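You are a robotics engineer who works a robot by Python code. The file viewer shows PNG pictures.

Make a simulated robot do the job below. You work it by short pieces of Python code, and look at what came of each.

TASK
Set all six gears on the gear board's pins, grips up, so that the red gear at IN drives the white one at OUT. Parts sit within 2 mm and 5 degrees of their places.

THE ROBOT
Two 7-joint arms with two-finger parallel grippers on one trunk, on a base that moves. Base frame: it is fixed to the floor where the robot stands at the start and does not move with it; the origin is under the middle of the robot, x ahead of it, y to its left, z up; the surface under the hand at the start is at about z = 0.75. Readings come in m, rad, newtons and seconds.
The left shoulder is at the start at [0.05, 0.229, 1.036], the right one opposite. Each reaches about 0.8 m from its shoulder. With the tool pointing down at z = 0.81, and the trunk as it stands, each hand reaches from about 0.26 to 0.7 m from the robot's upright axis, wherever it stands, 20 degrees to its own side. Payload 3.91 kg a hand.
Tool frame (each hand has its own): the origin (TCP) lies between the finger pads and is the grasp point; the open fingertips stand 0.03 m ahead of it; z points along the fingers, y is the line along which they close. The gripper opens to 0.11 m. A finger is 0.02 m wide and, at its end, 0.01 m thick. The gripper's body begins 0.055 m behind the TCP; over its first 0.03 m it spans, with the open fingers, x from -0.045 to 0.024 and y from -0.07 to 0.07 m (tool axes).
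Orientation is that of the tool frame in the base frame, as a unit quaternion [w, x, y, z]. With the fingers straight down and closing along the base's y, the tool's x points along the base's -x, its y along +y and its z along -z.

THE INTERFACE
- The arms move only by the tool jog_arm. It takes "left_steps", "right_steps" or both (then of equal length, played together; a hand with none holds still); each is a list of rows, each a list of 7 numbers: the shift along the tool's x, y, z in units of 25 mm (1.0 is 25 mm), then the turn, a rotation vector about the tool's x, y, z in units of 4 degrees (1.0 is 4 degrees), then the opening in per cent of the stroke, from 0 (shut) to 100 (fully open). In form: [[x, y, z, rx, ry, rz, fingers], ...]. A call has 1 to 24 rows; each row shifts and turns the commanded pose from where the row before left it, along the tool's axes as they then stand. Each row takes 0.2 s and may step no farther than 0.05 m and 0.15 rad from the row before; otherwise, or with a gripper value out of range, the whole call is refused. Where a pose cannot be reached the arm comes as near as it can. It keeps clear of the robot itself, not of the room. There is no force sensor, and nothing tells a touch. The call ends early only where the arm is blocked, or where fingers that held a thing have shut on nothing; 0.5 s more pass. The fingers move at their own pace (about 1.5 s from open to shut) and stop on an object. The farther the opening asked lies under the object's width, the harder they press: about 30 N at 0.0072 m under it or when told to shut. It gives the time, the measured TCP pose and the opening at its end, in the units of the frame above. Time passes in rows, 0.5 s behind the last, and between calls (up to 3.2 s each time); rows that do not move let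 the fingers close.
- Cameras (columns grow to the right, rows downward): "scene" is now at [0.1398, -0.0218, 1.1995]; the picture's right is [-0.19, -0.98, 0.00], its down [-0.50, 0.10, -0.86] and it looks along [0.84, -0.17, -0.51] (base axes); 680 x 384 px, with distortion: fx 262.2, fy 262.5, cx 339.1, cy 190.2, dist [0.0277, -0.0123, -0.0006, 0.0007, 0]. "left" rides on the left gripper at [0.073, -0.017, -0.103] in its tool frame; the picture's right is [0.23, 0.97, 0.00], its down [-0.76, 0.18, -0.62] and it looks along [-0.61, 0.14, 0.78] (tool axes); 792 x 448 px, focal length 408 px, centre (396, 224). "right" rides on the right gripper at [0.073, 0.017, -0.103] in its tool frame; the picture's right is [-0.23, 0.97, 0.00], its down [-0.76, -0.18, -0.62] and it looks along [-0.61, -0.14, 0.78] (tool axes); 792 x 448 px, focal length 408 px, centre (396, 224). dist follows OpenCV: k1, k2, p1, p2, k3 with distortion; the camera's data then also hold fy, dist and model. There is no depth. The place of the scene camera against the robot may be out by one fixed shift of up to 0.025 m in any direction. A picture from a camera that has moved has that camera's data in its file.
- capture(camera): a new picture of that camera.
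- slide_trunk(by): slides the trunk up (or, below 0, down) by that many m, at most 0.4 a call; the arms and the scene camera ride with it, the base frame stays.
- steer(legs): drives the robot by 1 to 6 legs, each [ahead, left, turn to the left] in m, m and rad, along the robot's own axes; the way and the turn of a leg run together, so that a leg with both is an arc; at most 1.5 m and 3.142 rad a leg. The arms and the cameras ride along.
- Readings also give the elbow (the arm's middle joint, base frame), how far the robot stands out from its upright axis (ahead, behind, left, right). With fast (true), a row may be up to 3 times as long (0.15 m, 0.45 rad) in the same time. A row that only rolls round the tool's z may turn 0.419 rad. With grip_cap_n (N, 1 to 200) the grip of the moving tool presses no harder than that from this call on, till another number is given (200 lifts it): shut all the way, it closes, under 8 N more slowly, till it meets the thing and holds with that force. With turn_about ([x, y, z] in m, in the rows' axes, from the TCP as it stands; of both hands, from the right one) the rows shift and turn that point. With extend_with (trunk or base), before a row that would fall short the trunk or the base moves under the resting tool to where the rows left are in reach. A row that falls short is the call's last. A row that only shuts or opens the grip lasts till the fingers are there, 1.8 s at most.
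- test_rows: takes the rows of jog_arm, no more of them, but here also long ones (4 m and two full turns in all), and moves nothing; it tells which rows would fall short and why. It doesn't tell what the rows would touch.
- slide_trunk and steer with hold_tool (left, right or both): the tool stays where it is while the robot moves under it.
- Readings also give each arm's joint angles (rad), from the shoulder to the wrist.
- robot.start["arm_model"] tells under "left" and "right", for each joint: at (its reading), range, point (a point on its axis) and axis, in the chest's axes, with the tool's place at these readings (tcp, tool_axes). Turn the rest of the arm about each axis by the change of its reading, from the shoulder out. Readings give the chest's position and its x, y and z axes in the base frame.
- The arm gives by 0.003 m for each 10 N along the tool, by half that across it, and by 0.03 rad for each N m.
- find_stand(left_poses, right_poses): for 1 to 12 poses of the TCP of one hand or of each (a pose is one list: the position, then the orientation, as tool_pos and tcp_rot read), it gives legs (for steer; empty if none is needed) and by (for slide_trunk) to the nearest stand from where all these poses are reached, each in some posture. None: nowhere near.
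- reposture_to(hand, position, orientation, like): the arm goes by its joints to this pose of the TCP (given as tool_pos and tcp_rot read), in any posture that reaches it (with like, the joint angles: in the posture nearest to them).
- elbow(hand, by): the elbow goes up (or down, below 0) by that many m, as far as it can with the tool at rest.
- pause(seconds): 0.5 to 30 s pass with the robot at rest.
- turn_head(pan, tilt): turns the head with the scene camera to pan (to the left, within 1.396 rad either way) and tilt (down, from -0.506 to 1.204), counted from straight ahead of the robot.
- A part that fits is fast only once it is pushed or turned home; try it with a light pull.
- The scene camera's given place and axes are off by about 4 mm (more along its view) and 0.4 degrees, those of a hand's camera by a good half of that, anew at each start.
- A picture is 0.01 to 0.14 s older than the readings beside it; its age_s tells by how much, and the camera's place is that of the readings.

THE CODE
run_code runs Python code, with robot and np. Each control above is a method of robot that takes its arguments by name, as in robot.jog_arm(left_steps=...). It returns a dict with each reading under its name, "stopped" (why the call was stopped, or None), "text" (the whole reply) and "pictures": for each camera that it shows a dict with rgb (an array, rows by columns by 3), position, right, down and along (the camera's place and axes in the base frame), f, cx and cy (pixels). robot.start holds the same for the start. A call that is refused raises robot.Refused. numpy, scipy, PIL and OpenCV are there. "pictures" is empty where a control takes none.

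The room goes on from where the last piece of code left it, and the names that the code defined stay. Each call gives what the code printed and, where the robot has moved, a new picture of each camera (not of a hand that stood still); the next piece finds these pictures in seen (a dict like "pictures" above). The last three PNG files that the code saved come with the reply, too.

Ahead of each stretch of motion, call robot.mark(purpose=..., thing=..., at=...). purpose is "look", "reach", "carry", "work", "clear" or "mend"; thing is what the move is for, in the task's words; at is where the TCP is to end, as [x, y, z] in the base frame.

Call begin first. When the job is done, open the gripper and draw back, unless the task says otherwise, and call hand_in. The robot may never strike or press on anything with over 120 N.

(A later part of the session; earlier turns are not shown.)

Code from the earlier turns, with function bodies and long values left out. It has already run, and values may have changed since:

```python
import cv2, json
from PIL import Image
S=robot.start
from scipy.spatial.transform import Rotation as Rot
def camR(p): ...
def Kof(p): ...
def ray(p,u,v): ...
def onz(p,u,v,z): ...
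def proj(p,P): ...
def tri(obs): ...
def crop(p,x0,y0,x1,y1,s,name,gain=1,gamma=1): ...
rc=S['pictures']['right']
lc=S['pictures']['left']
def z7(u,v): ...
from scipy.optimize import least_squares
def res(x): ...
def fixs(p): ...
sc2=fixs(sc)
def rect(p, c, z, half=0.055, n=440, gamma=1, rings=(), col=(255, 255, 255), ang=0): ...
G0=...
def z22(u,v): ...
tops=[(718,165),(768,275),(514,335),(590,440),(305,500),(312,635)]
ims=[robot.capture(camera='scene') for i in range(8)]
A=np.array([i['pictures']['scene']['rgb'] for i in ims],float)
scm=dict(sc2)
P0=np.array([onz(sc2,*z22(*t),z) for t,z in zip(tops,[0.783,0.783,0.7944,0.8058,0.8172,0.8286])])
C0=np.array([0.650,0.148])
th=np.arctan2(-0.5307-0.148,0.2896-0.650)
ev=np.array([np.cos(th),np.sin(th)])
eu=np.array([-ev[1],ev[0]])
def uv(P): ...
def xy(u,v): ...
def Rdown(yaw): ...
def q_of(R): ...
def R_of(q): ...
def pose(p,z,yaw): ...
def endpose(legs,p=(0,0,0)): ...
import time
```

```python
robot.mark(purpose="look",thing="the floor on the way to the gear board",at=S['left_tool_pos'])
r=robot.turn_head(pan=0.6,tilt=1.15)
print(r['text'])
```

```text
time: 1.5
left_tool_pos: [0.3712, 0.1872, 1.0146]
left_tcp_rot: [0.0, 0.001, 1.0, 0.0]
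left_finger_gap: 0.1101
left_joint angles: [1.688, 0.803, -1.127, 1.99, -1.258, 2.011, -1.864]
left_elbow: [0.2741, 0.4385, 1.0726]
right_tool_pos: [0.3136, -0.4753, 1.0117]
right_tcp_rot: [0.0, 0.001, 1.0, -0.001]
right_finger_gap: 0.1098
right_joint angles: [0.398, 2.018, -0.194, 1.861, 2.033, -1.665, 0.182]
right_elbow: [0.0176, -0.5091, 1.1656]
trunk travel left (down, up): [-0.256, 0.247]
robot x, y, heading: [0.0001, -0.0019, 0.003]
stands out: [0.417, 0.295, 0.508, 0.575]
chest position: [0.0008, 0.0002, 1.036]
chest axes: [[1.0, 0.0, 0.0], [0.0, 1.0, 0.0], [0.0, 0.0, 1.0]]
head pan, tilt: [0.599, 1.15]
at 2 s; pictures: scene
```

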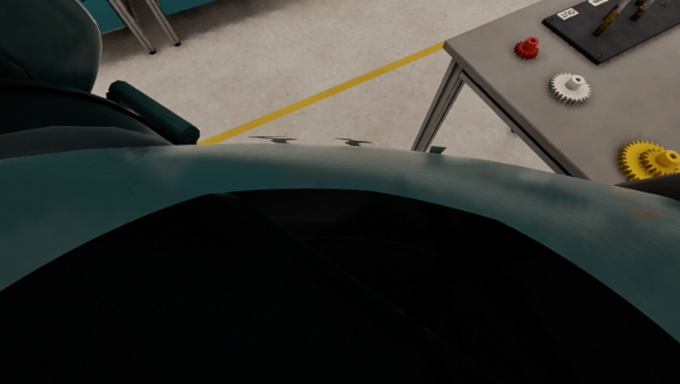

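```python
sc_b=seen['scene']
AM=S['arm_model']
def fk(h,q,full=False):
    m=AM[h];R=np.eye(3);t=np.zeros(3);pts=[];axs=[]
    for i in range(7):
        p=np.array(m['point'][i]);a=np.array(m['axis'][i]);a=a/np.linalg.norm(a)
        pts.append(R@p+t);axs.append(R@a)
        Ri=cv2.Rodrigues(a*(q[i]-m['at'][i]))[0]
        t=R@(p-Ri@p)+t;R=R@Ri
    P=R@np.array(m['tcp'])+t;Rt=R@np.array(m['tool_axes']).T
    return (P,Rt,np.array(pts),np.array(axs)) if full else (P,Rt)
def ik(h,P,R,q0,marg=0.03,it=80):
    rg=np.array(AM[h]['range']);q=np.clip(np.array(q0,float),rg[:,0]+marg,rg[:,1]-marg)
    for k in range(it):
        p,Rt,pts,ax=fk(h,q,True)
        e=np.r_[P-p,0.3*cv2.Rodrigues(R@Rt.T)[0].ravel()]
        if np.linalg.norm(e)<2e-4:break
        J=np.vstack([np.cross(ax,p-pts).T,0.3*ax.T])
        for _ in range(3):
            dq=J.T@np.linalg.solve(J@J.T+2e-4*np.eye(6),e)
            bad=((q<=rg[:,0]+marg+1e-6)&(dq<0))|((q>=rg[:,1]-marg-1e-6)&(dq>0))
            if not bad.any():break
            J[:,bad]=0
        dq*=min(1,0.3/max(np.abs(dq).max(),1e-9))
        q=np.clip(q+dq,rg[:,0]+marg,rg[:,1]-marg)
    return q,np.linalg.norm(e)
last=r
def cur(h): return np.array(last[h+'_tool_pos']),R_of(last[h+'_tcp_rot'])
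def rows_from(p,R,poses):
    rows=[]
    for P,Rn,g in poses:
        rows.append([float(a) for a in np.r_[R.T@(P-p)/0.025,Rot.from_matrix(R.T@Rn).as_rotvec()/np.radians(4),g]]);p,R=P,Rn
    return rows
def line(p,R,P,Rn,g,n):
    w=Rot.from_matrix(R.T@Rn).as_rotvec()
    return [(p+(P-p)*s,R@Rot.from_rotvec(w*s).as_matrix(),g) for s in np.arange(1,n+1)/n]
p,R=cur('right')
for yaw in (0,-0.5):
    T=np.r_[G0['blue'][:2],0.803]
    print(robot.test_rows(right_steps=rows_from(p,R,line(p,R,T,Rdown(yaw),40,10)))['text'])
    print(ik('right',T-[0,0,1.036],Rdown(yaw),last['right_joint angles']))
for d in (0.55,0.58,0.6,0.62):
    T=np.array([0.05+d,-0.229,0.803])
    print(d,robot.test_rows(right_steps=rows_from(p,R,line(p,R,T,Rdown(0),40,14)))['text'])
    print(ik('right',T-[0,0,1.036],Rdown(0),last['right_joint angles']))
```

```text
every row is in reach
(array([-0.9369,  2.1158,  0.4177,  1.355 ,  2.0533, -1.1008,  0.0249]), np.float64(4.0802804589097435e-05))
every row is in reach
(array([-0.9257,  2.1293,  0.3894,  1.3551,  2.0754, -1.0873,  0.5169]), np.float64(3.5725201734427626e-05))
0.55 right hand would fall short: row 12, 13, 14 (row 12: joint 1, 2 at its end (1 is at the shoulder); short by 0.005 m and 0.0 rad; another posture of the arm reaches the last pose; with extend_with the robot looks for a place from which the rows are in reach)
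(array([-1.1219,  2.5356,  0.754 ,  1.4304,  2.0492, -1.0168,  0.562 ]), np.float64(0.06653316941851475))
0.58 right hand would fall short: row 12, 13, 14 (row 12: joint 1, 2 at its end (1 is at the shoulder); short by 0.028 m and 0.0 rad; another posture of the arm reaches the last pose; with extend_with the robot looks for a place from which the rows are in reach)
(array([-1.1219,  2.5356,  0.7539,  1.3904,  2.0633, -1.0021,  0.5242]), np.float64(0.08804997005500348))
0.6 right hand would fall short: row 11, 12, 13, 14 (row 11: joint 1, 2 at its end (1 is at the shoulder); short by 0.011 m and 0.0 rad; another posture of the arm reaches the last pose; with extend_with the robot looks for a place from which the rows are in reach)
(array([-1.1219,  2.5356,  0.7538,  1.3664,  2.0712, -0.9912,  0.502 ]), np.float64(0.10273006762775401))
0.62 right hand would fall short: row 11, 12, 13, 14 (row 11: joint 1, 2 at its end (1 is at the shoulder); short by 0.025 m and 0.0 rad; no clear posture reaches the last pose from here; it does with the base 0.1 m ahead and 0.0 to the left; it does with the tool turned by [0.367, -0.367, 0.0] rad about the base axes; with extend_with the robot looks for a place from which the rows are in reach)
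(array([-1.1219,  2.5356,  0.7537,  1.3444,  2.0779, -0.9793,  0.4818]), np.float64(0.11764878996011055))
at 2 s; pictures: scene
```

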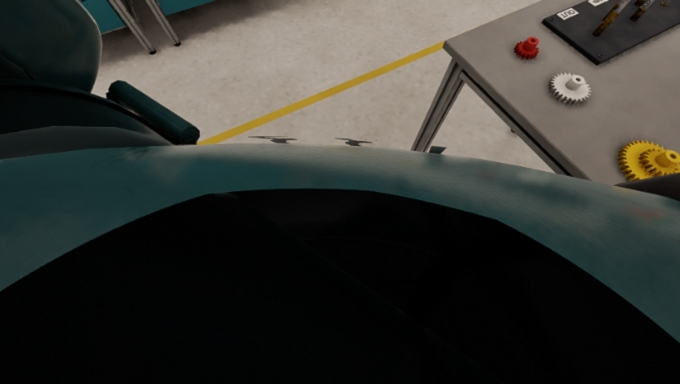

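```python
for v in (0.1,0.16,0.22,0.26,0.3,0.33,0.36,0.4):
  for uc in (0.36,0.42):
    r=robot.find_stand(left_poses=[pose(xy(uc+0.26,v),0.81,th)],right_poses=[pose(xy(uc-0.26,v),0.81,th)])
    if r['legs']: e=endpose(r['legs']);print(v,uc,r['legs'],r['by'],uv(e),np.degrees(e[2]))
    else: print(v,uc,r['legs'])
for u in (0.2,0.25,0.3,0.35,0.4):
  for vc in (0.45,0.55):
    r=robot.find_stand(left_poses=[pose(xy(u,vc-0.23),0.81,-0.5)],right_poses=[pose(xy(u,vc+0.23),0.81,-0.5)])
    if r['legs']: e=endpose(r['legs']);print(u,vc,r['legs'],r['by'],uv(e),np.degrees(e[2]))
    else: print(u,vc,r['legs'])
```

```text
0.1 0.36 [[1.125, 0.15, 0.0], [0.0, 0.0, -1.047]] 0.0 [ 0.4186 -0.2245] -59.98868115019719
0.1 0.42 [[1.05, 0.225, 0.0], [0.0, 0.0, -1.571]] 0.1 [ 0.3172 -0.2556] -90.01166961505233
0.16 0.36 [[1.05, 0.225, 0.0], [0.0, 0.0, -1.571]] 0.0 [ 0.3172 -0.2556] -90.01166961505233
0.16 0.42 [[1.125, 0.15, 0.0], [0.0, 0.0, -1.571]] 0.0 [ 0.4186 -0.2245] -90.01166961505233
0.22 0.36 [[1.05, 0.15, 0.0], [0.0, 0.0, -1.571]] 0.0 [ 0.3523 -0.1894] -90.01166961505233
0.22 0.42 [[1.05, 0.15, 0.0], [0.0, 0.0, -1.571]] 0.0 [ 0.3523 -0.1894] -90.01166961505233
0.26 0.36 [[1.05, 0.15, 0.0], [0.0, 0.0, -1.571]] 0.0 [ 0.3523 -0.1894] -90.01166961505233
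0.26 0.42 [[1.05, 0.15, 0.0], [0.0, 0.0, -1.571]] 0.0 [ 0.3523 -0.1894] -90.01166961505233
0.3 0.36 [[1.05, 0.15, 0.0], [0.0, 0.0, -1.571]] 0.0 [ 0.3523 -0.1894] -90.01166961505233
0.3 0.42 [[1.05, 0.15, 0.0], [0.0, 0.0, -1.571]] 0.0 [ 0.3523 -0.1894] -90.01166961505233
0.33 0.36 None
0.33 0.42 None
0.36 0.36 None
0.36 0.42 None
0.4 0.36 None
0.4 0.42 None
0.2 0.45 [[0.3, -0.075, 0.0]] 0.0 [-0.2045  0.3611] 0.0
0.2 0.55 [[0.225, -0.225, 0.0]] 0.0 [-0.2004  0.5288] 0.0
0.25 0.45 [[0.225, -0.15, 0.0], [0.0, 0.0, -0.262]] 0.0 [-0.2356  0.4625] -15.01149423242757
0.25 0.55 [[0.225, -0.225, 0.0], [0.0, 0.0, -0.262]] 0.0 [-0.2004  0.5288] -15.01149423242757
0.3 0.45 [[0.3, -0.15, 0.0], [0.0, 0.0, -0.262]] 0.0 [-0.1694  0.4273] -15.01149423242757
0.3 0.55 [[0.3, -0.15, 0.0], [0.0, 0.0, -0.262]] 0.0 [-0.1694  0.4273] -15.01149423242757
0.35 0.45 [[0.3, -0.15, 0.0], [0.0, 0.0, -0.524]] 0.0 [-0.1694  0.4273] -30.02298846485514
0.35 0.55 [[0.3, -0.225, 0.0], [0.0, 0.0, -0.524]] 0.0 [-0.1342  0.4936] -30.02298846485514
0.4 0.45 [[0.3, -0.225, 0.0], [0.0, 0.0, -0.524]] 0.0 [-0.1342  0.4936] -30.02298846485514
0.4 0.55 [[0.3, -0.225, 0.0], [0.0, 0.0, -0.524]] 0.0 [-0.1342  0.4936] -30.02298846485514
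at 2 s; pictures: scene
```

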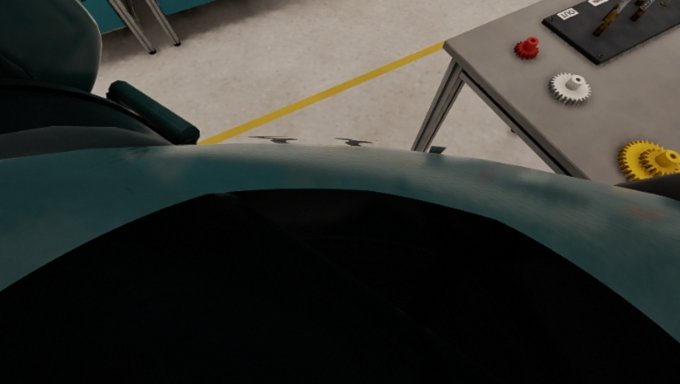

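```python
robot.mark(purpose="look",thing="the room to the right, before turning to the blue gear",at=S['left_tool_pos'])
last=robot.turn_head(pan=-1.39,tilt=0.45)
```

```text
at 4 s; pictures: scene
```

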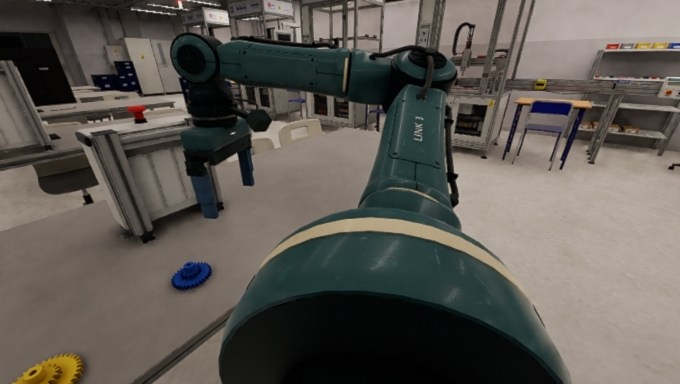

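```python
sc_c=seen['scene']
def leg(p,e):
    d=np.array(e[:2])-p[:2];h=p[2];t=e[2]-h
    b=np.array([np.cos(h)*d[0]+np.sin(h)*d[1],-np.sin(h)*d[0]+np.cos(h)*d[1]])
    if abs(t)>1e-6:
        s,c=np.sin(t)/t,(1-np.cos(t))/t; b=np.linalg.solve([[s,-c],[c,s]],b)
    return [float(b[0]),float(b[1]),float(t)]
robot.mark(purpose="reach",thing="blue gear",at=[0.383,-0.335,1.015])
robot.turn_head(pan=0.0,tilt=0.62)
last=robot.steer(legs=[leg(np.zeros(3),[0.08,-0.05,-1.22])])
print(last['text'])
```

```text
time: 9.0
left_tool_pos: [0.3918, -0.3239, 1.0145]
left_tcp_rot: [0.001, 0.56, 0.829, 0.0]
left_finger_gap: 0.1101
left_joint angles: [1.688, 0.801, -1.127, 1.99, -1.257, 2.011, -1.864]
left_elbow: [0.5936, -0.1423, 1.0711]
right_tool_pos: [-0.2434, -0.5168, 1.0117]
right_tcp_rot: [0.001, 0.561, 0.828, 0.0]
right_finger_gap: 0.1098
right_joint angles: [0.4, 2.018, -0.195, 1.861, 2.033, -1.665, 0.18]
right_elbow: [-0.3843, -0.2567, 1.1655]
trunk travel left (down, up): [-0.256, 0.247]
robot x, y, heading: [0.0828, -0.0515, -1.188]
stands out: [0.417, 0.295, 0.507, 0.575]
chest position: [0.0803, -0.0478, 1.0361]
chest axes: [[0.3732, -0.9278, -0.0003], [0.9278, 0.3732, 0.0002], [-0.0001, -0.0003, 1.0]]
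head pan, tilt: [-0.002, 0.62]
at 9 s; pictures: scene, right, left
```

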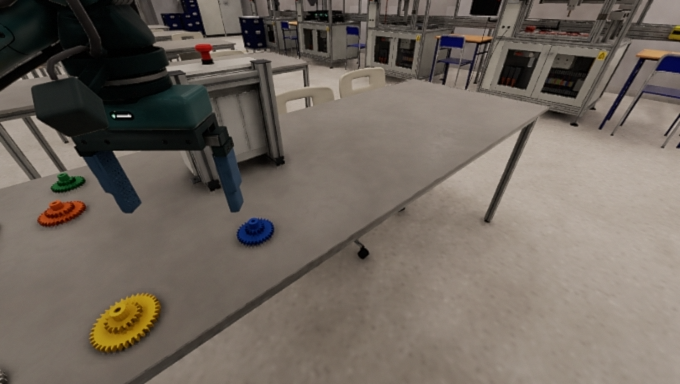

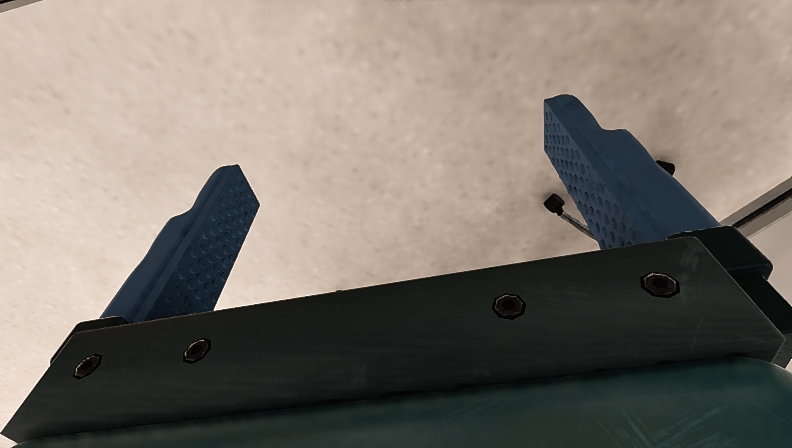

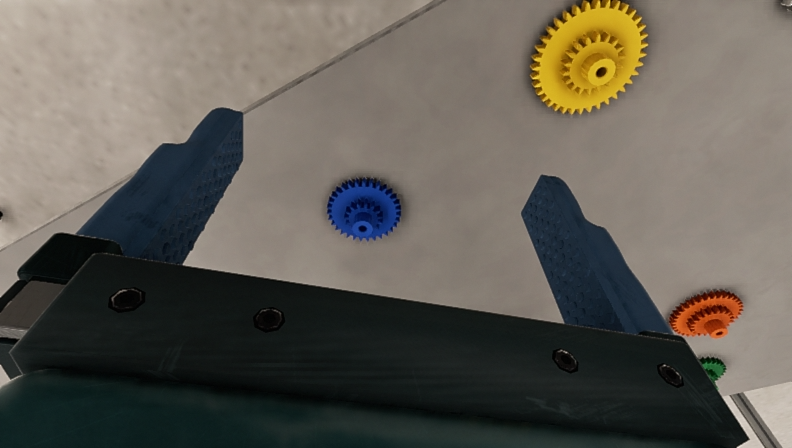

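```python
LOG=[]
def log(tag,pics=None):
    pics=pics or seen
    e=dict(tag=tag,r={k:v for k,v in last.items() if k not in('pictures','text')},pics={k:dict(v) for k,v in pics.items()});LOG.append(e);return e
e=log('stand1');l1=seen['left']
def rel(p,pos,q):
    R=R_of(q);return R.T@(p['position']-pos),R.T@camR(p)
print(rel(lc,S['left_tool_pos'],S['left_tcp_rot']));print(rel(l1,last['left_tool_pos'],last['left_tcp_rot']))
print(rel(rc,S['right_tool_pos'],S['right_tcp_rot']));print(rel(seen['right'],last['right_tool_pos'],last['right_tcp_rot']))
def dark(p,u,v,r=5):
    g=p['rgb'].astype(float).max(2)
    for _ in range(4):
        Y,X=np.mgrid[int(v)-r-1:int(v)+r+3,int(u)-r-1:int(u)+r+3];a=g[Y,X];m=(X-u)**2+(Y-v)**2<=r*r
        hi=np.percentile(a[m],85);lo=np.percentile(a[m],8);w=np.clip((hi-0.25*(hi-lo)-a)/(0.5*(hi-lo)),0,1)*m
        u,v=(w*X).sum()/w.sum(),(w*Y).sum()/w.sum()
    return u,v
print(tri([(rc,*dark(rc,405,202,6)),(l1,*dark(l1,362,229,5))]))
Y=onz(l1,*dark(l1,601,72,8),0.787);O=onz(l1,*dark(l1,719,333,4),0.787);B=onz(l1,*dark(l1,362,229,5),0.787);print(Y,O,B)
Image.fromarray(np.hstack([rect(l1,Y,0.76,0.056,700,1),rect(l1,O,0.76,0.056,700,1)])).save('b.png')
```

```text
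(array([ 0.0721, -0.0176, -0.1041]), array([[ 0.2301, -0.7609, -0.6067],
       [ 0.9732,  0.1811,  0.1419],
       [ 0.0019, -0.6231,  0.7822]]))
(array([ 0.0726, -0.0167, -0.1039]), array([[ 0.2261, -0.7637, -0.6047],
       [ 0.9741,  0.1766,  0.1412],
       [-0.001 , -0.621 ,  0.7838]]))
(array([ 0.0724,  0.0185, -0.1022]), array([[-0.2258, -0.7613, -0.6078],
       [ 0.9742, -0.1763, -0.1411],
       [ 0.0002, -0.6239,  0.7815]]))
(array([ 0.0734,  0.0169, -0.102 ]), array([[-0.2279, -0.7601, -0.6086],
       [ 0.9737, -0.1774, -0.143 ],
       [ 0.0007, -0.6251,  0.7805]]))
(array([ 0.4738, -0.5029,  0.7856]), [array([-0.385 ,  1.6695]), array([-0.5949, -1.5059])])
[ 0.5456 -0.2569  0.787 ] [ 0.9554 -0.3849  0.787 ] [ 0.4748 -0.5032  0.787 ]
at 9 s; pictures: b.png
```

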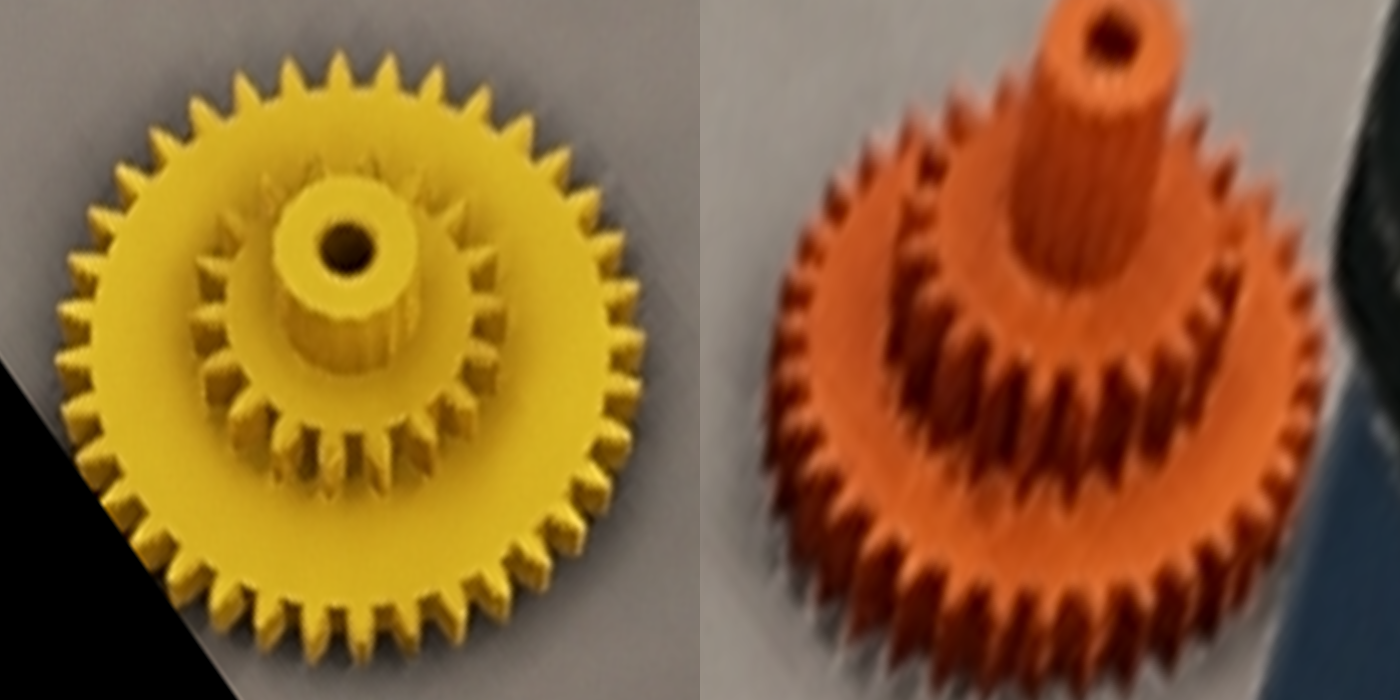

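```python
from scipy.ndimage import map_coordinates,gaussian_filter
def spec(p,c,z,r0,r1,Ns,a0=0,a1=2*np.pi):
    a=np.linspace(a0,a1,720,endpoint=False);s=0
    for r in np.linspace(r0,r1,5):
        q=proj(p,np.stack([c[0]+r*np.cos(a),c[1]+r*np.sin(a),z+0*a],1))
        s=s+map_coordinates(p['rgb'].astype(float).max(2),[q[:,1],q[:,0]],order=1,mode='nearest')/5
    s-=s.mean();return {N:(s*np.exp(1j*N*a)).mean() for N in Ns}
def top(d,k=3): return [(N,round(abs(v),1),round(np.angle(v)/N,3)) for N,v in sorted(d.items(),key=lambda t:-abs(t[1]))[:k]]
Br=onz(rc,*dark(rc,405,202,6),0.787)
for n,p,c,R1,R2 in [('blue',rc,Br,.041,.021),('blue',l1,B,.041,.021),('yel',l1,Y,.0473,.025),('or',l1,O,.044,.029)]:
    print(n,top(spec(p,c,.76,R1-.005,R1-.002,range(20,45))),top(spec(p,c,.771,R2-.005,R2-.002,range(10,28))))
GEO=dict(m=2.5,ad=2.5,de=3.1,w0=2.1,w1=1.5,w2=0.45,h1=10.,h2=22.,hg=15.,rg=10.7,rh=4.3)
def sdfw(x,y,N,ph,g):
    r=np.hypot(x,y);a=(np.arctan2(y,x)-ph+np.pi/N)%(2*np.pi/N)-np.pi/N
    rp=g['m']*N/2;rr=rp-g['de'];rt=rp+g['ad']
    s=r*np.cos(a);t=np.abs(r*np.sin(a))
    k1=(g['w1']-g['w0'])/g['de'];k2=(g['w2']-g['w1'])/g['ad']
    d=np.maximum(np.maximum((t-g['w1']-k1*(s-rp))/np.hypot(1,k1),(t-g['w1']-k2*(s-rp))/np.hypot(1,k2)),s-rt)
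    return np.minimum(d,r-rr)
def layers(o,D,N1,N2,ph1,ph2,g,sig):
    # o,D in gear frame (mm), returns weights of classes
    def at(z):
        s=(z-o[2])/D[:,2];return o[0]+s*D[:,0],o[1]+s*D[:,1]
    sg=lambda d:1/(1+np.exp(np.clip(d/sig,-30,30)))
    L=[]
    def wheel(N,ph,z0,z1):
        ds=[sdfw(*at(z),N,ph,g) for z in np.linspace(z0,z1,9)]
        L.append(sg(np.min(ds,0)));L.append(sg(ds[-1]))
    wheel(N1,ph1,0,g['h1']);zt=g['h1']
    if N2: wheel(N2,ph2,g['h1'],g['h2']);zt=g['h2']
    ds=[np.hypot(*at(z)) for z in np.linspace(zt,zt+g['hg'],7)]
    L+= [sg(np.min(ds,0)-g['rg']),sg(ds[-1]-g['rg']),sg(ds[-1]-g['rh'])]
    Wt=[];rem=1
    for m in L[::-1]: Wt.append(rem*m);rem=rem*(1-m)
    Wt.append(rem);return Wt[::-1]
class View:
    def __init__(s,p,c,N1,N2,mask=None,Rg=np.eye(3),maxn=14000,g=None,rmax=None):
        g=g or GEO
        s.p=p;s.N1=N1;s.N2=N2;H,Wd=p['rgb'].shape[:2]
        Yy,X=np.mgrid[:H,:Wd];X=X.ravel();Yy=Yy.ravel()
        if 'dist' in p: n=cv2.undistortPoints(np.stack([X,Yy],1)[:,None].astype(float),Kof(p),np.array(p['dist'],float))[:,0]
        else: n=np.stack([(X-p['cx'])/p['f'],(Yy-p['cy'])/p['f']],1)
        D=np.c_[n,np.ones(len(n))]@camR(p).T
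        s.px=1000*((c-p['position'])@p['along'])/p['f']
        o=Rg.T@(p['position']-c)*1000;Dg=D@Rg
        rad=lambda z:np.hypot(*(o[:2]+((z-o[2])/Dg[:,2])[:,None]*Dg[:,:2]).T)
        Rt=g['m']*N1/2+g['ad'];zt=(g['h2'] if N2 else g['h1'])+g['hg'];mg=2+3*s.px
        ok=((rad(0)<Rt+mg)|(rad(g['h1'])<Rt+mg)|(rad(zt)<g['rg']+mg))&(Dg[:,2]<0)
        if mask is not None: ok&=mask.ravel()
        i=np.where(ok)[0]
        if len(i)>maxn: i=np.random.default_rng(0).choice(i,maxn,replace=False)
        s.X=X[i];s.Y=Yy[i];s.D=D[i];s.I=np.sqrt(gaussian_filter(p['rgb'].astype(float),(0.6,0.6,0))[s.Y,s.X]+4)
        x=(s.X-s.X.mean())/s.X.std();y=(s.Y-s.Y.mean())/s.Y.std();one=np.ones_like(x)
        r0=rad(0)[i]/Rt;r1=rad(g['h1'])[i]/Rt;r2=rad(g['h2'])[i]/Rt
        q=[one,x,y,x*x,x*y,y*y];l=[one,x,y]
        s.B=[np.stack(b,1) for b in [q+[r0,r0*x,r0*y],q+[r1],q+[r1]]+([l+[r2],l+[r2]] if N2 else [])+[l,[one],[one]]]
    def res(s,c,ph1,ph2,g,Rg=np.eye(3),img=False):
        Wt=layers(Rg.T@(s.p['position']-c)*1000,s.D@Rg,s.N1,s.N2,ph1,ph2,g,0.42*s.px)
        A=np.hstack([w[:,None]*b for w,b in zip(Wt,s.B)])
        co=np.linalg.solve(A.T@A+1e-3*np.eye(A.shape[1]),A.T@s.I);M=A@co
        if img: return M
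        return (M-s.I).ravel()
def outline(N,ph,g):
    rp=g['m']*N/2;pts=[]
    for k in range(N):
        a=ph+2*np.pi*k/N
        for r,t in [(rp-g['de'],-g['w0']),(rp,-g['w1']),(rp+g['ad'],-g['w2']),(rp+g['ad'],g['w2']),(rp,g['w1']),(rp-g['de'],g['w0'])]:
            pts.append([r*np.cos(a)-t*np.sin(a),r*np.sin(a)+t*np.cos(a)])
    return np.array(pts)
circ=lambda r:r*np.stack([np.cos(np.linspace(0,2*np.pi,48)),np.sin(np.linspace(0,2*np.pi,48))],1)
def gcurves(c,N1,N2,ph1,ph2,g=None,Rg=np.eye(3)):
    g=g or GEO;zt=(g['h2'] if N2 else g['h1'])+g['hg']
    cs=[(outline(N1,ph1,g),g['h1']),(circ(g['rg']),zt),(circ(g['rh']),zt)]+([(outline(N2,ph2,g),g['h2'])] if N2 else [])
    return [c+np.c_[a,np.full(len(a),z)]@Rg.T/1000 for a,z in cs]
def overlay(p,curves,size=800,gamma=0.7,pad=10,box=None):
    Q=[proj(p,c) for c in curves];al=np.vstack(Q)
    lo=al.min(0)-pad;hi=al.max(0)+pad
    if box: lo=np.array(box[:2],float);hi=np.array(box[2:],float)
    k=size/(hi-lo).max();lo=(lo+hi)/2-size/k/2
    im=cv2.warpAffine((255*(p['rgb']/255.)**gamma).astype(np.uint8),np.array([[k,0,-k*lo[0]],[0,k,-k*lo[1]]]),(size,size),flags=cv2.INTER_CUBIC)
    for q in Q: cv2.polylines(im,[np.round((q-lo)*k*16).astype(np.int32)],True,(255,0,255),1,cv2.LINE_AA,4)
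    return im
def fitgear(p,c,N1,N2,ph=None,mask=None,freez=False,geo=(),tilt=False,Rg=np.eye(3),rep=2):
    c=np.array(c,float);g=dict(GEO)
    for it in range(rep):
        V=View(p,c,N1,N2,mask,Rg,g=g)
        if ph is None:
            cost=lambda a,b:(V.res(c,a,b,g,Rg)**2).sum()
            a=min(np.arange(8)/8*2*np.pi/N1,key=lambda a:cost(a,0));b=min(np.arange(8)/8*2*np.pi/N2,key=lambda b:cost(a,b)) if N2 else 0
            ph=[a,b]
        def un(x):
            x=x-1;cc=c+np.r_[x[:2],x[4] if freez else 0]/1000;gg=dict(g)
            for j,k in enumerate(geo): gg[k]=g[k]+x[7+j]*(0.05 if k=='m' else 1)
            return cc,ph[0]+x[2]/40,ph[1]+x[3]/20,gg,(Rg@Rot.from_rotvec([x[5]/40,x[6]/40,0]).as_matrix() if tilt else Rg)
        act=np.array([0,1,2]+([3] if N2 else [])+([4] if freez else [])+([5,6] if tilt else [])+list(range(7,7+len(geo))))
        def full(y): x=np.ones(7+len(geo));x[act]=y;return x
        o=least_squares(lambda y:V.res(*un(full(y))),np.ones(len(act)),diff_step=None,loss='soft_l1',f_scale=0.5,max_nfev=30,xtol=1e-4,ftol=1e-5)
        c,a,b,g,Rg=un(full(o.x));ph=[a,b]
    return dict(c=c,ph=np.array(ph),g=g,Rg=Rg,rms=float(np.sqrt((o.fun**2).mean())),N=(N1,N2))
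def fcurves(f): return gcurves(f['c'],*f['N'],*f['ph'],f['g'],f['Rg'])
t=time.time()
fy=fitgear(l1,Y-[0,0,.037],36,18,geo=('m','ad','de','w0','w1','h1','h2','hg','rg','rh'));print(fy,time.time()-t)
Image.fromarray(overlay(l1,fcurves(fy))).save('a.png')
```

```text
blue [(31, np.float64(12.1), np.float64(-0.097)), (30, np.float64(10.3), np.float64(0.013)), (32, np.float64(3.0), np.float64(-0.006))] [(15, np.float64(9.6), np.float64(-0.088)), (14, np.float64(7.8), np.float64(0.136)), (16, np.float64(2.6), np.float64(0.082))]
blue [(31, np.float64(9.8), np.float64(-0.089)), (30, np.float64(9.3), np.float64(0.05)), (32, np.float64(3.2), np.float64(-0.016))] [(15, np.float64(7.0), np.float64(-0.081)), (14, np.float64(4.9), np.float64(0.213)), (16, np.float64(2.2), np.float64(0.071))]
yel [(36, np.float64(29.9), np.float64(0.04)), (35, np.float64(4.0), np.float64(-0.029)), (34, np.float64(1.9), np.float64(0.053))] [(18, np.float64(16.5), np.float64(-0.131)), (17, np.float64(8.6), np.float64(0.054)), (19, np.float64(4.6), np.float64(0.04))]
or [(34, np.float64(9.4), np.float64(-0.004)), (33, np.float64(9.0), np.float64(-0.091)), (35, np.float64(2.4), np.float64(0.075))] [(20, np.float64(7.7), np.float64(0.11)), (19, np.float64(7.5), np.float64(-0.042)), (22, np.float64(4.3), np.float64(0.087))]
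{'c': array([ 0.5467, -0.2569,  0.75  ]), 'ph': array([0.0391, 0.2162]), 'g': {'m': np.float64(2.484191296552981), 'ad': np.float64(2.663174454279032), 'de': np.float64(2.6793621218987385), 'w0': np.float64(2.195276654478311), 'w1': np.float64(1.6928844276974395), 'w2': 0.45, 'h1': np.float64(8.718153526756899), 'h2': np.float64(19.681774685005063), 'hg': np.float64(15.768348328739336), 'rg': np.float64(10.504535953929652), 'rh': np.float64(3.9185864580838583)}, 'Rg': array([[1., 0., 0.],
       [0., 1., 0.],
       [0., 0., 1.]]), 'rms': 0.41745609553969276, 'N': (36, 18)} 3.247312545776367
at 9 s; pictures: a.png
```

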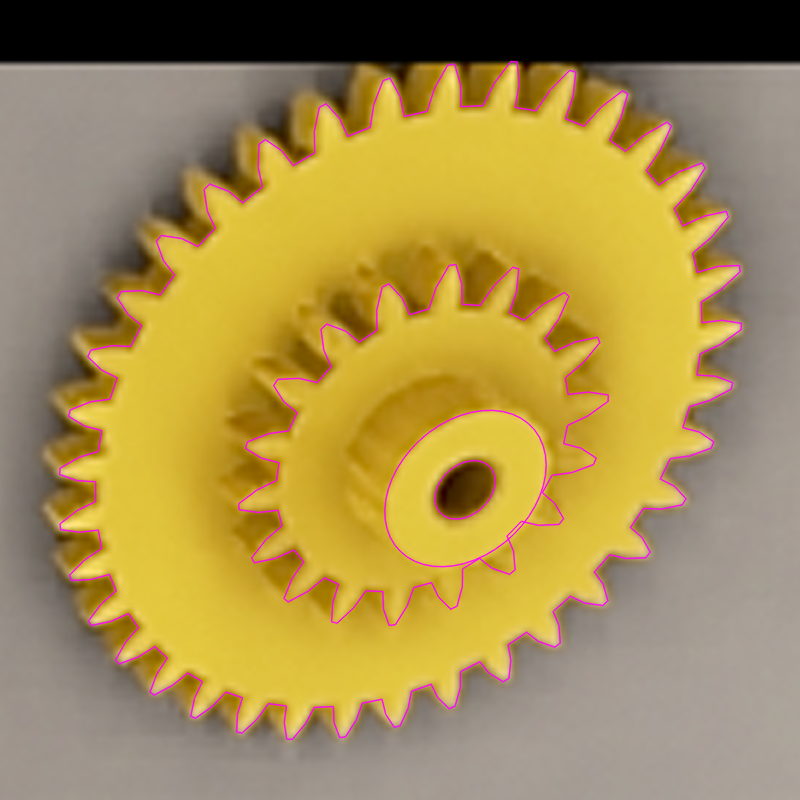

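```python
GEO.update(ad=2.45,de=2.95,w0=2.15,w1=1.55,h1=9.,h2=20.,hg=16.,rg=10.6,rh=4.0)
for n,p,c,opts in [('blue',rc,Br,[(30,14),(31,15),(30,15),(31,14)]),('blue',l1,B,[(30,14),(31,15)]),('or',l1,O,[(33,20),(34,20),(34,21),(33,21),(34,22),(34,19)])]:
    for N in opts:
        f=fitgear(p,onz(p,*proj(p,c)[0],0.786)-[0,0,.036],*N,geo=('m',));print(n,N,f['c'],f['ph'],round(f['g']['m'],3),round(f['rms'],3))
```

```text
blue (30, 14) [ 0.4707 -0.5018  0.75  ] [0.0109 0.1394] 2.498 0.564
blue (31, 15) [ 0.4719 -0.502   0.75  ] [0.1063 0.3271] 2.45 0.412
blue (30, 15) [ 0.4711 -0.502   0.75  ] [0.01   0.3243] 2.506 0.566
blue (31, 14) [ 0.4717 -0.502   0.75  ] [0.1063 0.1379] 2.448 0.466
blue (30, 14) [ 0.4749 -0.5035  0.75  ] [ 0.1517 -0.0104] 2.468 0.592
blue (31, 15) [ 0.4752 -0.5041  0.75  ] [0.1124 0.3328] 2.448 0.425
or (33, 20) [ 0.9567 -0.385   0.75  ] [0.1049 0.1147] 2.489 0.67
or (34, 20) [ 0.9572 -0.3852  0.75  ] [-0.0012  0.1127] 2.456 0.685
or (34, 21) [ 0.9574 -0.3852  0.75  ] [0.0004 0.2529] 2.45 0.727
or (33, 21) [ 0.9566 -0.3849  0.75  ] [0.1075 0.2553] 2.488 0.718
or (34, 22) [ 0.9573 -0.3852  0.75  ] [-0.0013  0.0827] 2.449 0.754
or (34, 19) [ 0.957  -0.3851  0.75  ] [-0.0011  0.3001] 2.456 0.71
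at 9 s; pictures: none, as the robot has not moved
```

```python
from scipy.spatial.transform import Slerp
def path(p,R,wps,Rn,g,step=0.04,rstep=0.12,blend=0.04,nmin=2,rspan=(0,1)):
    pts=[np.array(p,float)]+[np.array(w,float) for w in wps];dense=[pts[0]]
    for i in range(1,len(pts)-1):
        a,b,c=pts[i-1:i+2];la=np.linalg.norm(b-a);lb=np.linalg.norm(c-b)
        A=b+(a-b)/la*min(blend,la*.5);Cc=b+(c-b)/lb*min(blend,lb*.5)
        dense+=[(1-t)**2*A+2*t*(1-t)*b+t*t*Cc for t in np.linspace(0,1,12)]
    dense=np.array(dense+[pts[-1]]);s=np.r_[0,np.cumsum(np.linalg.norm(np.diff(dense,axis=0),axis=1))]
    w=Rot.from_matrix(R.T@Rn).as_rotvec()
    n=max(nmin,int(np.ceil(1.3*max(s[-1]/step,np.linalg.norm(w)/rstep/(rspan[1]-rspan[0])))))
    tt=(np.arange(n)+.5)/n;v=np.clip(np.minimum(tt,1-tt)/0.23,0,1);f=np.cumsum(v)/v.sum()
    return [(np.array([np.interp(x*s[-1],s,dense[:,j]) for j in range(3)]),R@Rot.from_rotvec(w*np.clip((x-rspan[0])/(rspan[1]-rspan[0]),0,1)).as_matrix(),g) for x in f]
def plan(h,wps,Rn,g,**k):
    p,R=cur(h);return rows_from(p,R,path(p,R,wps,R if Rn is None else Rn,g,**k))
def state(h):
    p,R=cur(h);print(h,'stopped',last['stopped'],'p',p,'z',R[:,2],'yaw',round(np.arctan2(-R[1,0],-R[0,0]),4),'gap',last[h+'_finger_gap'],'q',last[h+'_joint angles'],'chest',last['chest position'])
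def jog(h,rows,tag,**k):
    global last
    last=robot.jog_arm(**{h+'_steps':rows},**k);state(h);return log(tag,last['pictures'])
def test(h,rows): return robot.test_rows(**{h+'_steps':rows})['text']
def mark(p,t,at): robot.mark(purpose=p,thing=t,at=[float(a) for a in at])
yawB=-1.188
T=np.array([0.4740,-0.5030,0.850])
rows=plan('left',[T+[-0.01,0.02,0.05],T],Rdown(yawB),42)
print(len(rows),test('left',rows+[[0,0,1.95,0,0,0,42]]))
if 'every' in test('left',rows+[[0,0,1.95,0,0,0,42]]):
    mark('reach','blue gear',[T[0],T[1],0.802])
    e=jog('left',rows,'blue_pre');print(last['pictures'].keys())
```

```text
9 every row is in reach
left stopped None p [ 0.4774 -0.5006  0.8499] z [ 0.0039  0.0022 -1.    ] yaw -1.1882 gap 0.0466 q [1.585, 0.553, -1.583, 1.244, -1.559, 1.574, -2.45] chest [0.0804, -0.0475, 1.0362]
dict_keys([])
at 11 s; pictures: scene, left
```

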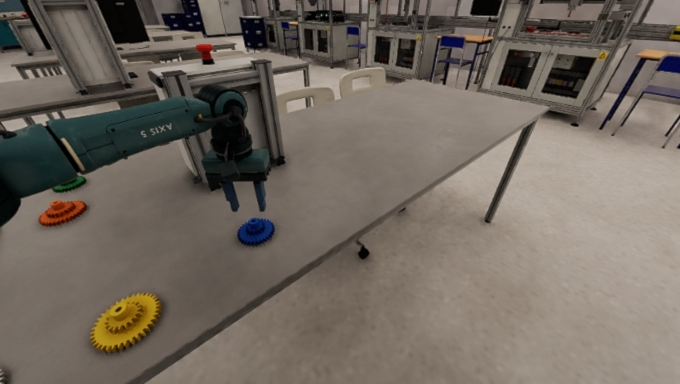

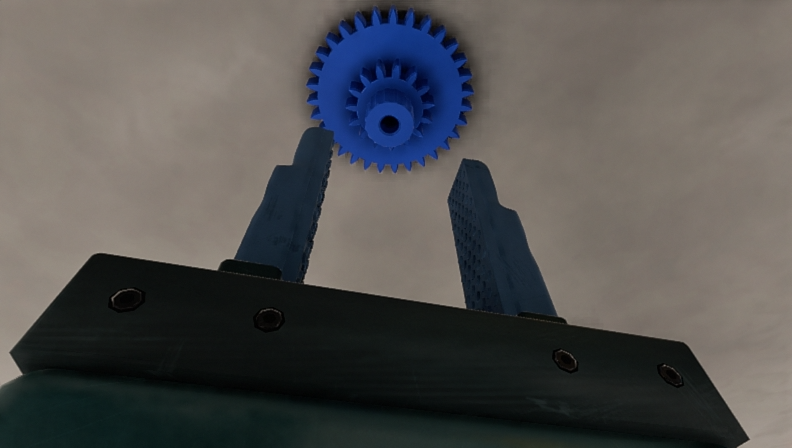

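```python
def cap(h): return robot.capture(camera=h)['pictures'][h]
l2=seen['left'];l2b=cap('left')
print(l2['position'],l2b['position'],l2['along'],l2b['along'])
print(rel(l2,last['left_tool_pos'],last['left_tcp_rot']))
def fkw(h,r):
    P,R=fk(h,r[h+'_joint angles']);Rc=np.array(r['chest axes']).T;return Rc@P+r['chest position'],Rc@R
print(fkw('left',last)[0],fkw('left',LOG[0]['r'])[0],LOG[0]['r']['left_tool_pos'])
LOG[-1]['pics']={'left':l2b,'scene':seen['scene']}
M=np.ones((448,792),np.uint8);cv2.fillPoly(M,[np.array([(304,124),(336,128),(333,165),(305,290),(230,265),(272,163),(290,160)])],0)
f=fitgear(l2b,onz(l2b,*dark(l2b,388,124,12),0.786)-[0,0,.036],31,15,mask=M>0,geo=('m','ad','de','w0','w1','w2','h1','h2','hg','rg','rh'));print(f)
print(tri([(l2b,*dark(l2b,388,124,12)),(l1,*dark(l1,362,229,5))]))
Image.fromarray(overlay(l2b,fcurves(f),gamma=0.6)).save('a.png')
crop(l2b,260,110,560,310,4,'b.png',gamma=0.6)
```

```text
[ 0.4343 -0.4395  0.9538] [ 0.4343 -0.4395  0.9538] [ 0.358  -0.5072 -0.784 ] [ 0.358  -0.5072 -0.784 ]
(array([ 0.0728, -0.0167, -0.1039]), array([[ 0.2263, -0.7637, -0.6046],
       [ 0.974 ,  0.1784,  0.1393],
       [ 0.0015, -0.6205,  0.7842]]))
[ 0.4781 -0.4992  0.8499] [ 0.3927 -0.3229  1.0146] [0.3918, -0.3239, 1.0145]
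{'c': array([ 0.4765, -0.5042,  0.75  ]), 'ph': array([0.1107, 0.3327]), 'g': {'m': np.float64(2.4351278182865466), 'ad': np.float64(2.797295160470541), 'de': np.float64(2.3672755690856375), 'w0': np.float64(1.8263154813955151), 'w1': np.float64(1.6577261190538992), 'w2': np.float64(0.5339975610556089), 'h1': np.float64(9.148234176075887), 'h2': np.float64(20.209606817751954), 'hg': np.float64(15.430509691982387), 'rg': np.float64(10.627888647925097), 'rh': np.float64(4.11528098815036)}, 'Rg': array([[1., 0., 0.],
       [0., 1., 0.],
       [0., 0., 1.]]), 'rms': 0.43634970564919545, 'N': (31, 15)}
(array([ 0.476 , -0.5043,  0.7853]), [array([-1.1195, -0.3133]), array([0.4718, 0.1218])])
at 11 s; pictures: a.png, b.png
```

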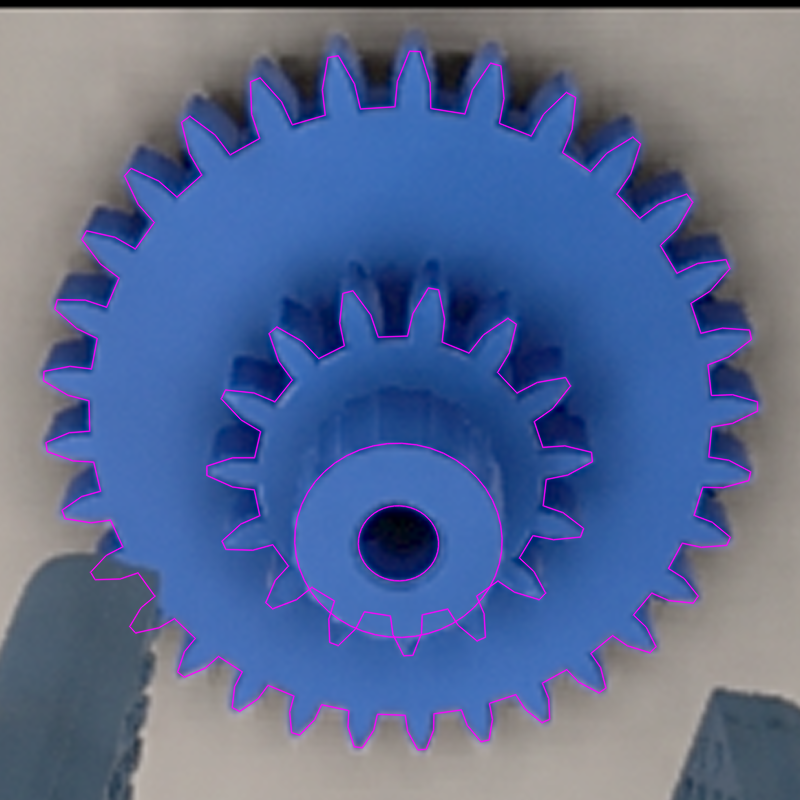

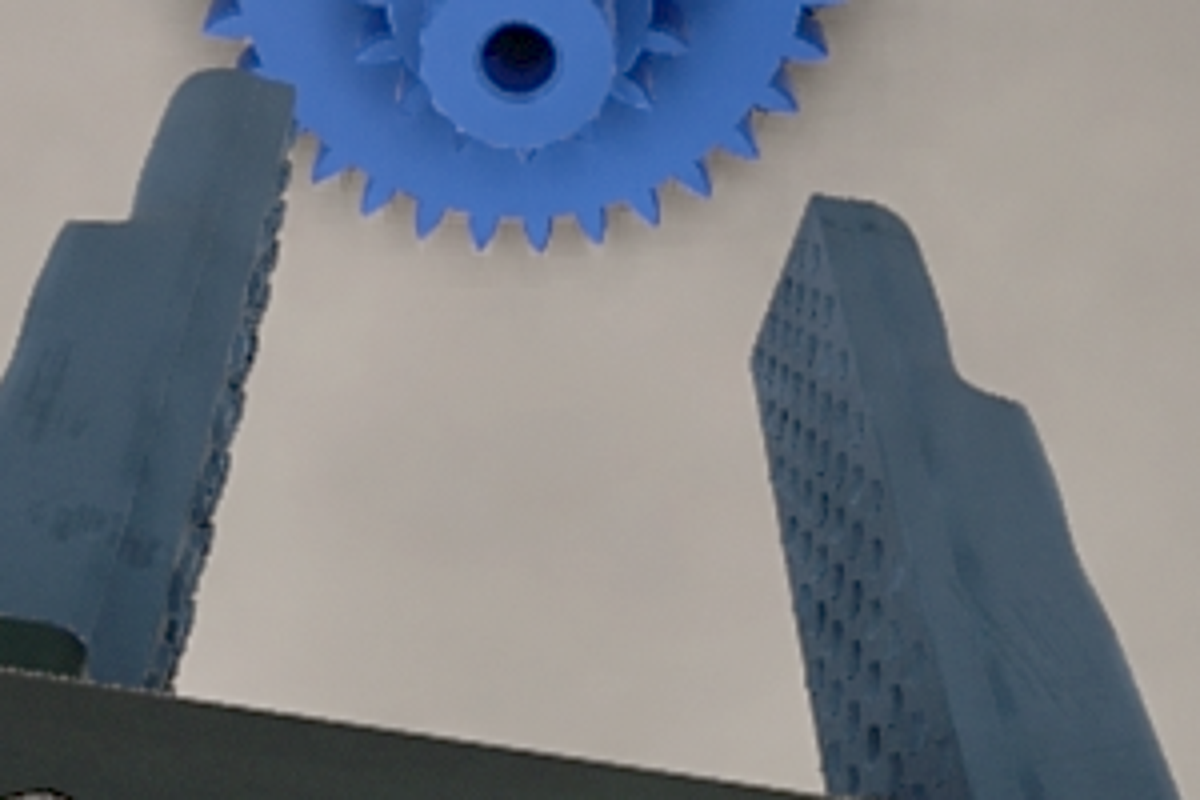

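```python
def mkcam(t,R,f=408.2): return dict(position=np.array(t),right=R[:,0],down=R[:,1],along=R[:,2],f=f,cx=396.,cy=224.)
def avgrel(L):
    return np.mean([a for a,b in L],0),Rot.from_matrix([b for a,b in L]).mean().as_matrix()
RELS={'left':[rel(lc,S['left_tool_pos'],S['left_tcp_rot']),rel(l1,LOG[0]['r']['left_tool_pos'],LOG[0]['r']['left_tcp_rot']),rel(l2,last['left_tool_pos'],last['left_tcp_rot'])],
'right':[rel(rc,S['right_tool_pos'],S['right_tcp_rot']),rel(LOG[0]['pics']['right'],LOG[0]['r']['right_tool_pos'],LOG[0]['r']['right_tcp_rot'])]}
ct=mkcam(*avgrel(RELS['left']))
for u,v in [(463.4,158.4),(447.6,198.4),(333.6,131.4),(541,175),(521,213),(243,112),(243,160)]: print(onz(ct,u,v,0.03))
ct=mkcam(*avgrel(RELS['right']))
for u,v in [(238,164),(259.5,204),(544,99),(543.5,149)]: print(onz(ct,u,v,0.03))
def tile(p,cs,r=14,s=12,gamma=0.7):
    T=[]
    for u,v in cs:
        T.append(overlay(p,[np.array([p['position']+ray(p,u+a,v+b) for a,b in circ(0.4)])],size=2*r*s,gamma=gamma,box=(u-r,v-r,u+r,v+r)))
    return np.hstack(T)
Image.fromarray(np.vstack([tile(lc,[(541,175),(521,213),(243,112),(243,160)]),tile(rc,[(238,164),(259.5,204),(544,99),(543.5,149)])])).save('a.png')
```

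```text
[0.005  0.0244 0.03  ]
[-0.0136  0.0241  0.03  ]
[ 0.0048 -0.0241  0.03  ]
[0.0049 0.0556 0.03  ]
[-0.0137  0.0556  0.03  ]
[ 0.0049 -0.0554  0.03  ]
[-0.0144 -0.0554  0.03  ]
[ 0.011 -0.057  0.03 ]
[-0.0077 -0.0571  0.03  ]
[0.0107 0.0537 0.03  ]
[-0.0083  0.0534  0.03  ]
at 11 s; pictures: a.png
```

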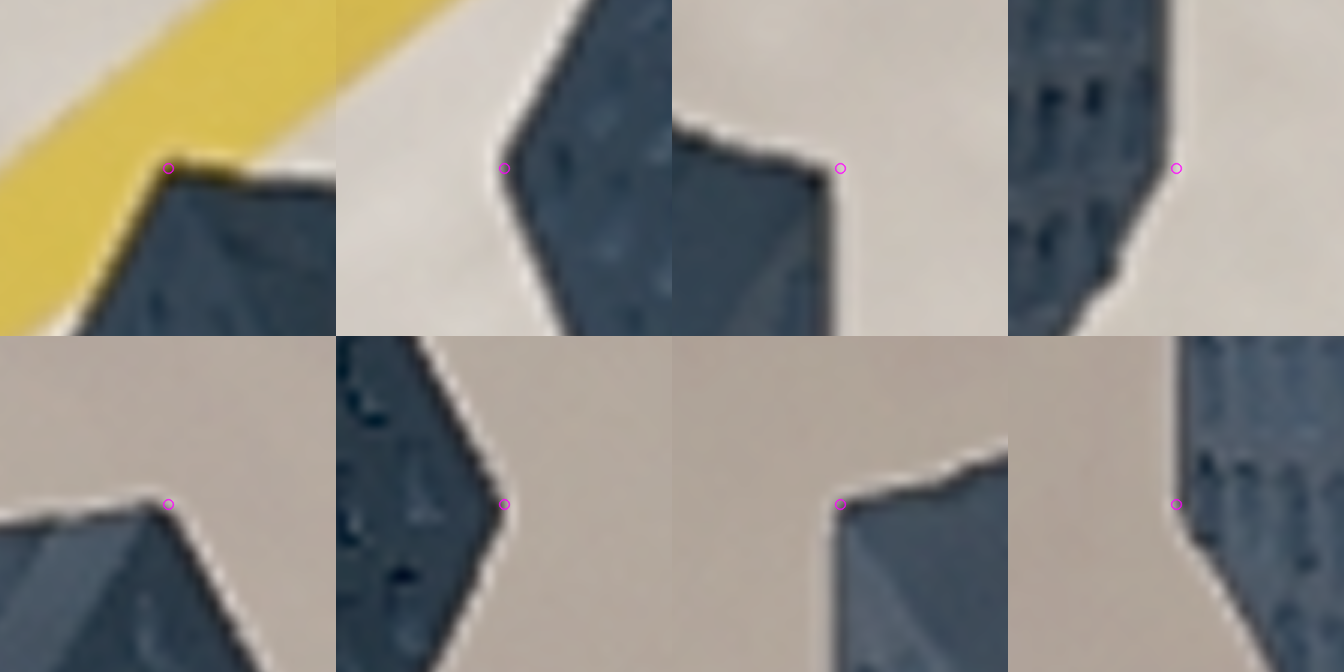

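```python
DC={'left':np.array([0.0045,0.0,0.0]),'right':np.array([-0.0014,0.0018,0.0])}
REL={h:avgrel(RELS[h]) for h in RELS}
def toolof(p,h):
    R=camR(p)@REL[h][1].T;return p['position']-R@REL[h][0],R
def fixh(p,h):
    p=dict(p);p['position']=p['position']+toolof(p,h)[1]@DC[h];return p
def toolcam(p,h):
    c=mkcam(REL[h][0]+DC[h],REL[h][1]);c['rgb']=p['rgb'];return c
def jog(h,rows,tag,**k):
    global last
    last=robot.jog_arm(**{h+'_steps':rows},**k);state(h);e=log(tag,{h:cap(h),'scene':cap('scene')});e['rows']=rows;e['h']=h
    print('   by camera',toolof(e['pics'][h],h)[0],'by joints',fkw(h,last)[0]);return e
T=np.array([0.4747,-0.5000,0.803])
mark('reach','blue gear',T)
e=jog('left',plan('left',[T],Rdown(yawB),42,step=0.02),'blue_at')
```

```text
left stopped None p [ 0.4722 -0.4992  0.8029] z [-0.0061  0.0017 -1.    ] yaw -1.1866 gap 0.0466 q [1.506, 0.548, -1.604, 1.244, -1.597, 1.487, -2.442] chest [0.0804, -0.0474, 1.0362]
   by camera [ 0.4729 -0.5013  0.8018] by joints [ 0.4736 -0.4991  0.8028]
at 13 s; pictures: scene, left
```

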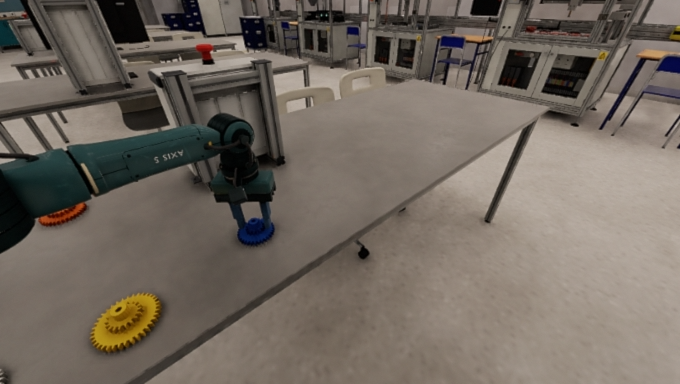

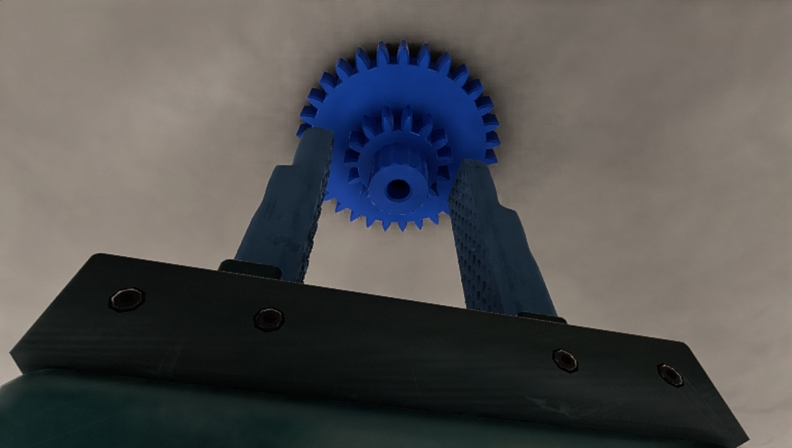

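```python
FL=np.diag([-1.,1,-1])   # 'hand-up' frame: x ahead, y left, z up, origin TCP
def upcam(p,h):
    c=mkcam(FL@(REL[h][0]+DC[h]),FL@REL[h][1]);c['rgb']=p['rgb'];return c
def fmask(h,gap,mg=0.001):
    c=mkcam(REL[h][0]+DC[h],REL[h][1]);M=np.ones((448,792),np.uint8)
    def box(x0,x1,y0,y1,z0,z1):
        q=proj(c,np.array([[x,y,z] for x in(x0,x1) for y in(y0,y1) for z in(z0,z1)]))
        cv2.fillConvexPoly(M,cv2.convexHull(q.round().astype(np.int32)),0)
    for s in(-1,1):
        box(-0.01-mg,0.01+mg,s*(gap/2-mg*.3),s*(gap/2+0.011+mg),-0.055,0.03+mg)
        box(-0.01-mg,0.01+mg,s*(gap/2-mg*.3),s*(gap/2+0.017+mg),-0.055,0.005+mg)
    box(-0.045,0.025,-0.075,0.075,-0.09,-0.052)
    return M>0
l3=LOG[-1]['pics']['left'];cu=upcam(l3,'left');M=fmask('left',0.0466)
f=fitgear(cu,onz(cu,*dark(cu,398,189,15),-0.053+0.036)-[0,0,.036],31,15,mask=M,geo=('m','h1','h2','hg','rg','rh'));print(f)
f2=fitgear(fixh(l2b,'left'),[0.4748,-0.5,0.75],31,15,mask=M,geo=('m','h1','h2','hg','rg','rh'));print(f2)
p,R=cur('left');print(p+R@FL@f['c']);p,R=toolof(l3,'left');print(p+R@FL@f['c'])
Image.fromarray(overlay(cu,fcurves(f),gamma=0.6)).save('a.png')
Image.fromarray((l3['rgb']*np.where(M,1,1.8)[...,None]).clip(0,255).astype(np.uint8)).save('b.png')
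```

```text
{'c': array([ 0.0013,  0.0019, -0.053 ]), 'ph': array([0.082 , 0.2587]), 'g': {'m': np.float64(2.4871401886017126), 'ad': 2.45, 'de': 2.95, 'w0': 2.15, 'w1': 1.55, 'w2': 0.45, 'h1': np.float64(8.707170220164137), 'h2': np.float64(19.320887176028318), 'hg': np.float64(16.2653992061137), 'rg': np.float64(10.482790863744384), 'rh': np.float64(4.232994012203367)}, 'Rg': array([[1., 0., 0.],
       [0., 1., 0.],
       [0., 0., 1.]]), 'rms': 0.4597225310466497, 'N': (31, 15)}
{'c': array([ 0.4749, -0.5002,  0.75  ]), 'ph': array([0.1109, 0.3314]), 'g': {'m': np.float64(2.4786970195661944), 'ad': 2.45, 'de': 2.95, 'w0': 2.15, 'w1': 1.55, 'w2': 0.45, 'h1': np.float64(8.554340574015555), 'h2': np.float64(19.543631843535884), 'hg': np.float64(15.73227353764148), 'rg': np.float64(10.653559265712145), 'rh': np.float64(4.1325285473562365)}, 'Rg': array([[1., 0., 0.],
       [0., 1., 0.],
       [0., 0., 1.]]), 'rms': 0.4431967178248557, 'N': (31, 15)}
[ 0.4741 -0.4996  0.7499]
[ 0.4749 -0.5019  0.7488]
at 13 s; pictures: a.png, b.png
```

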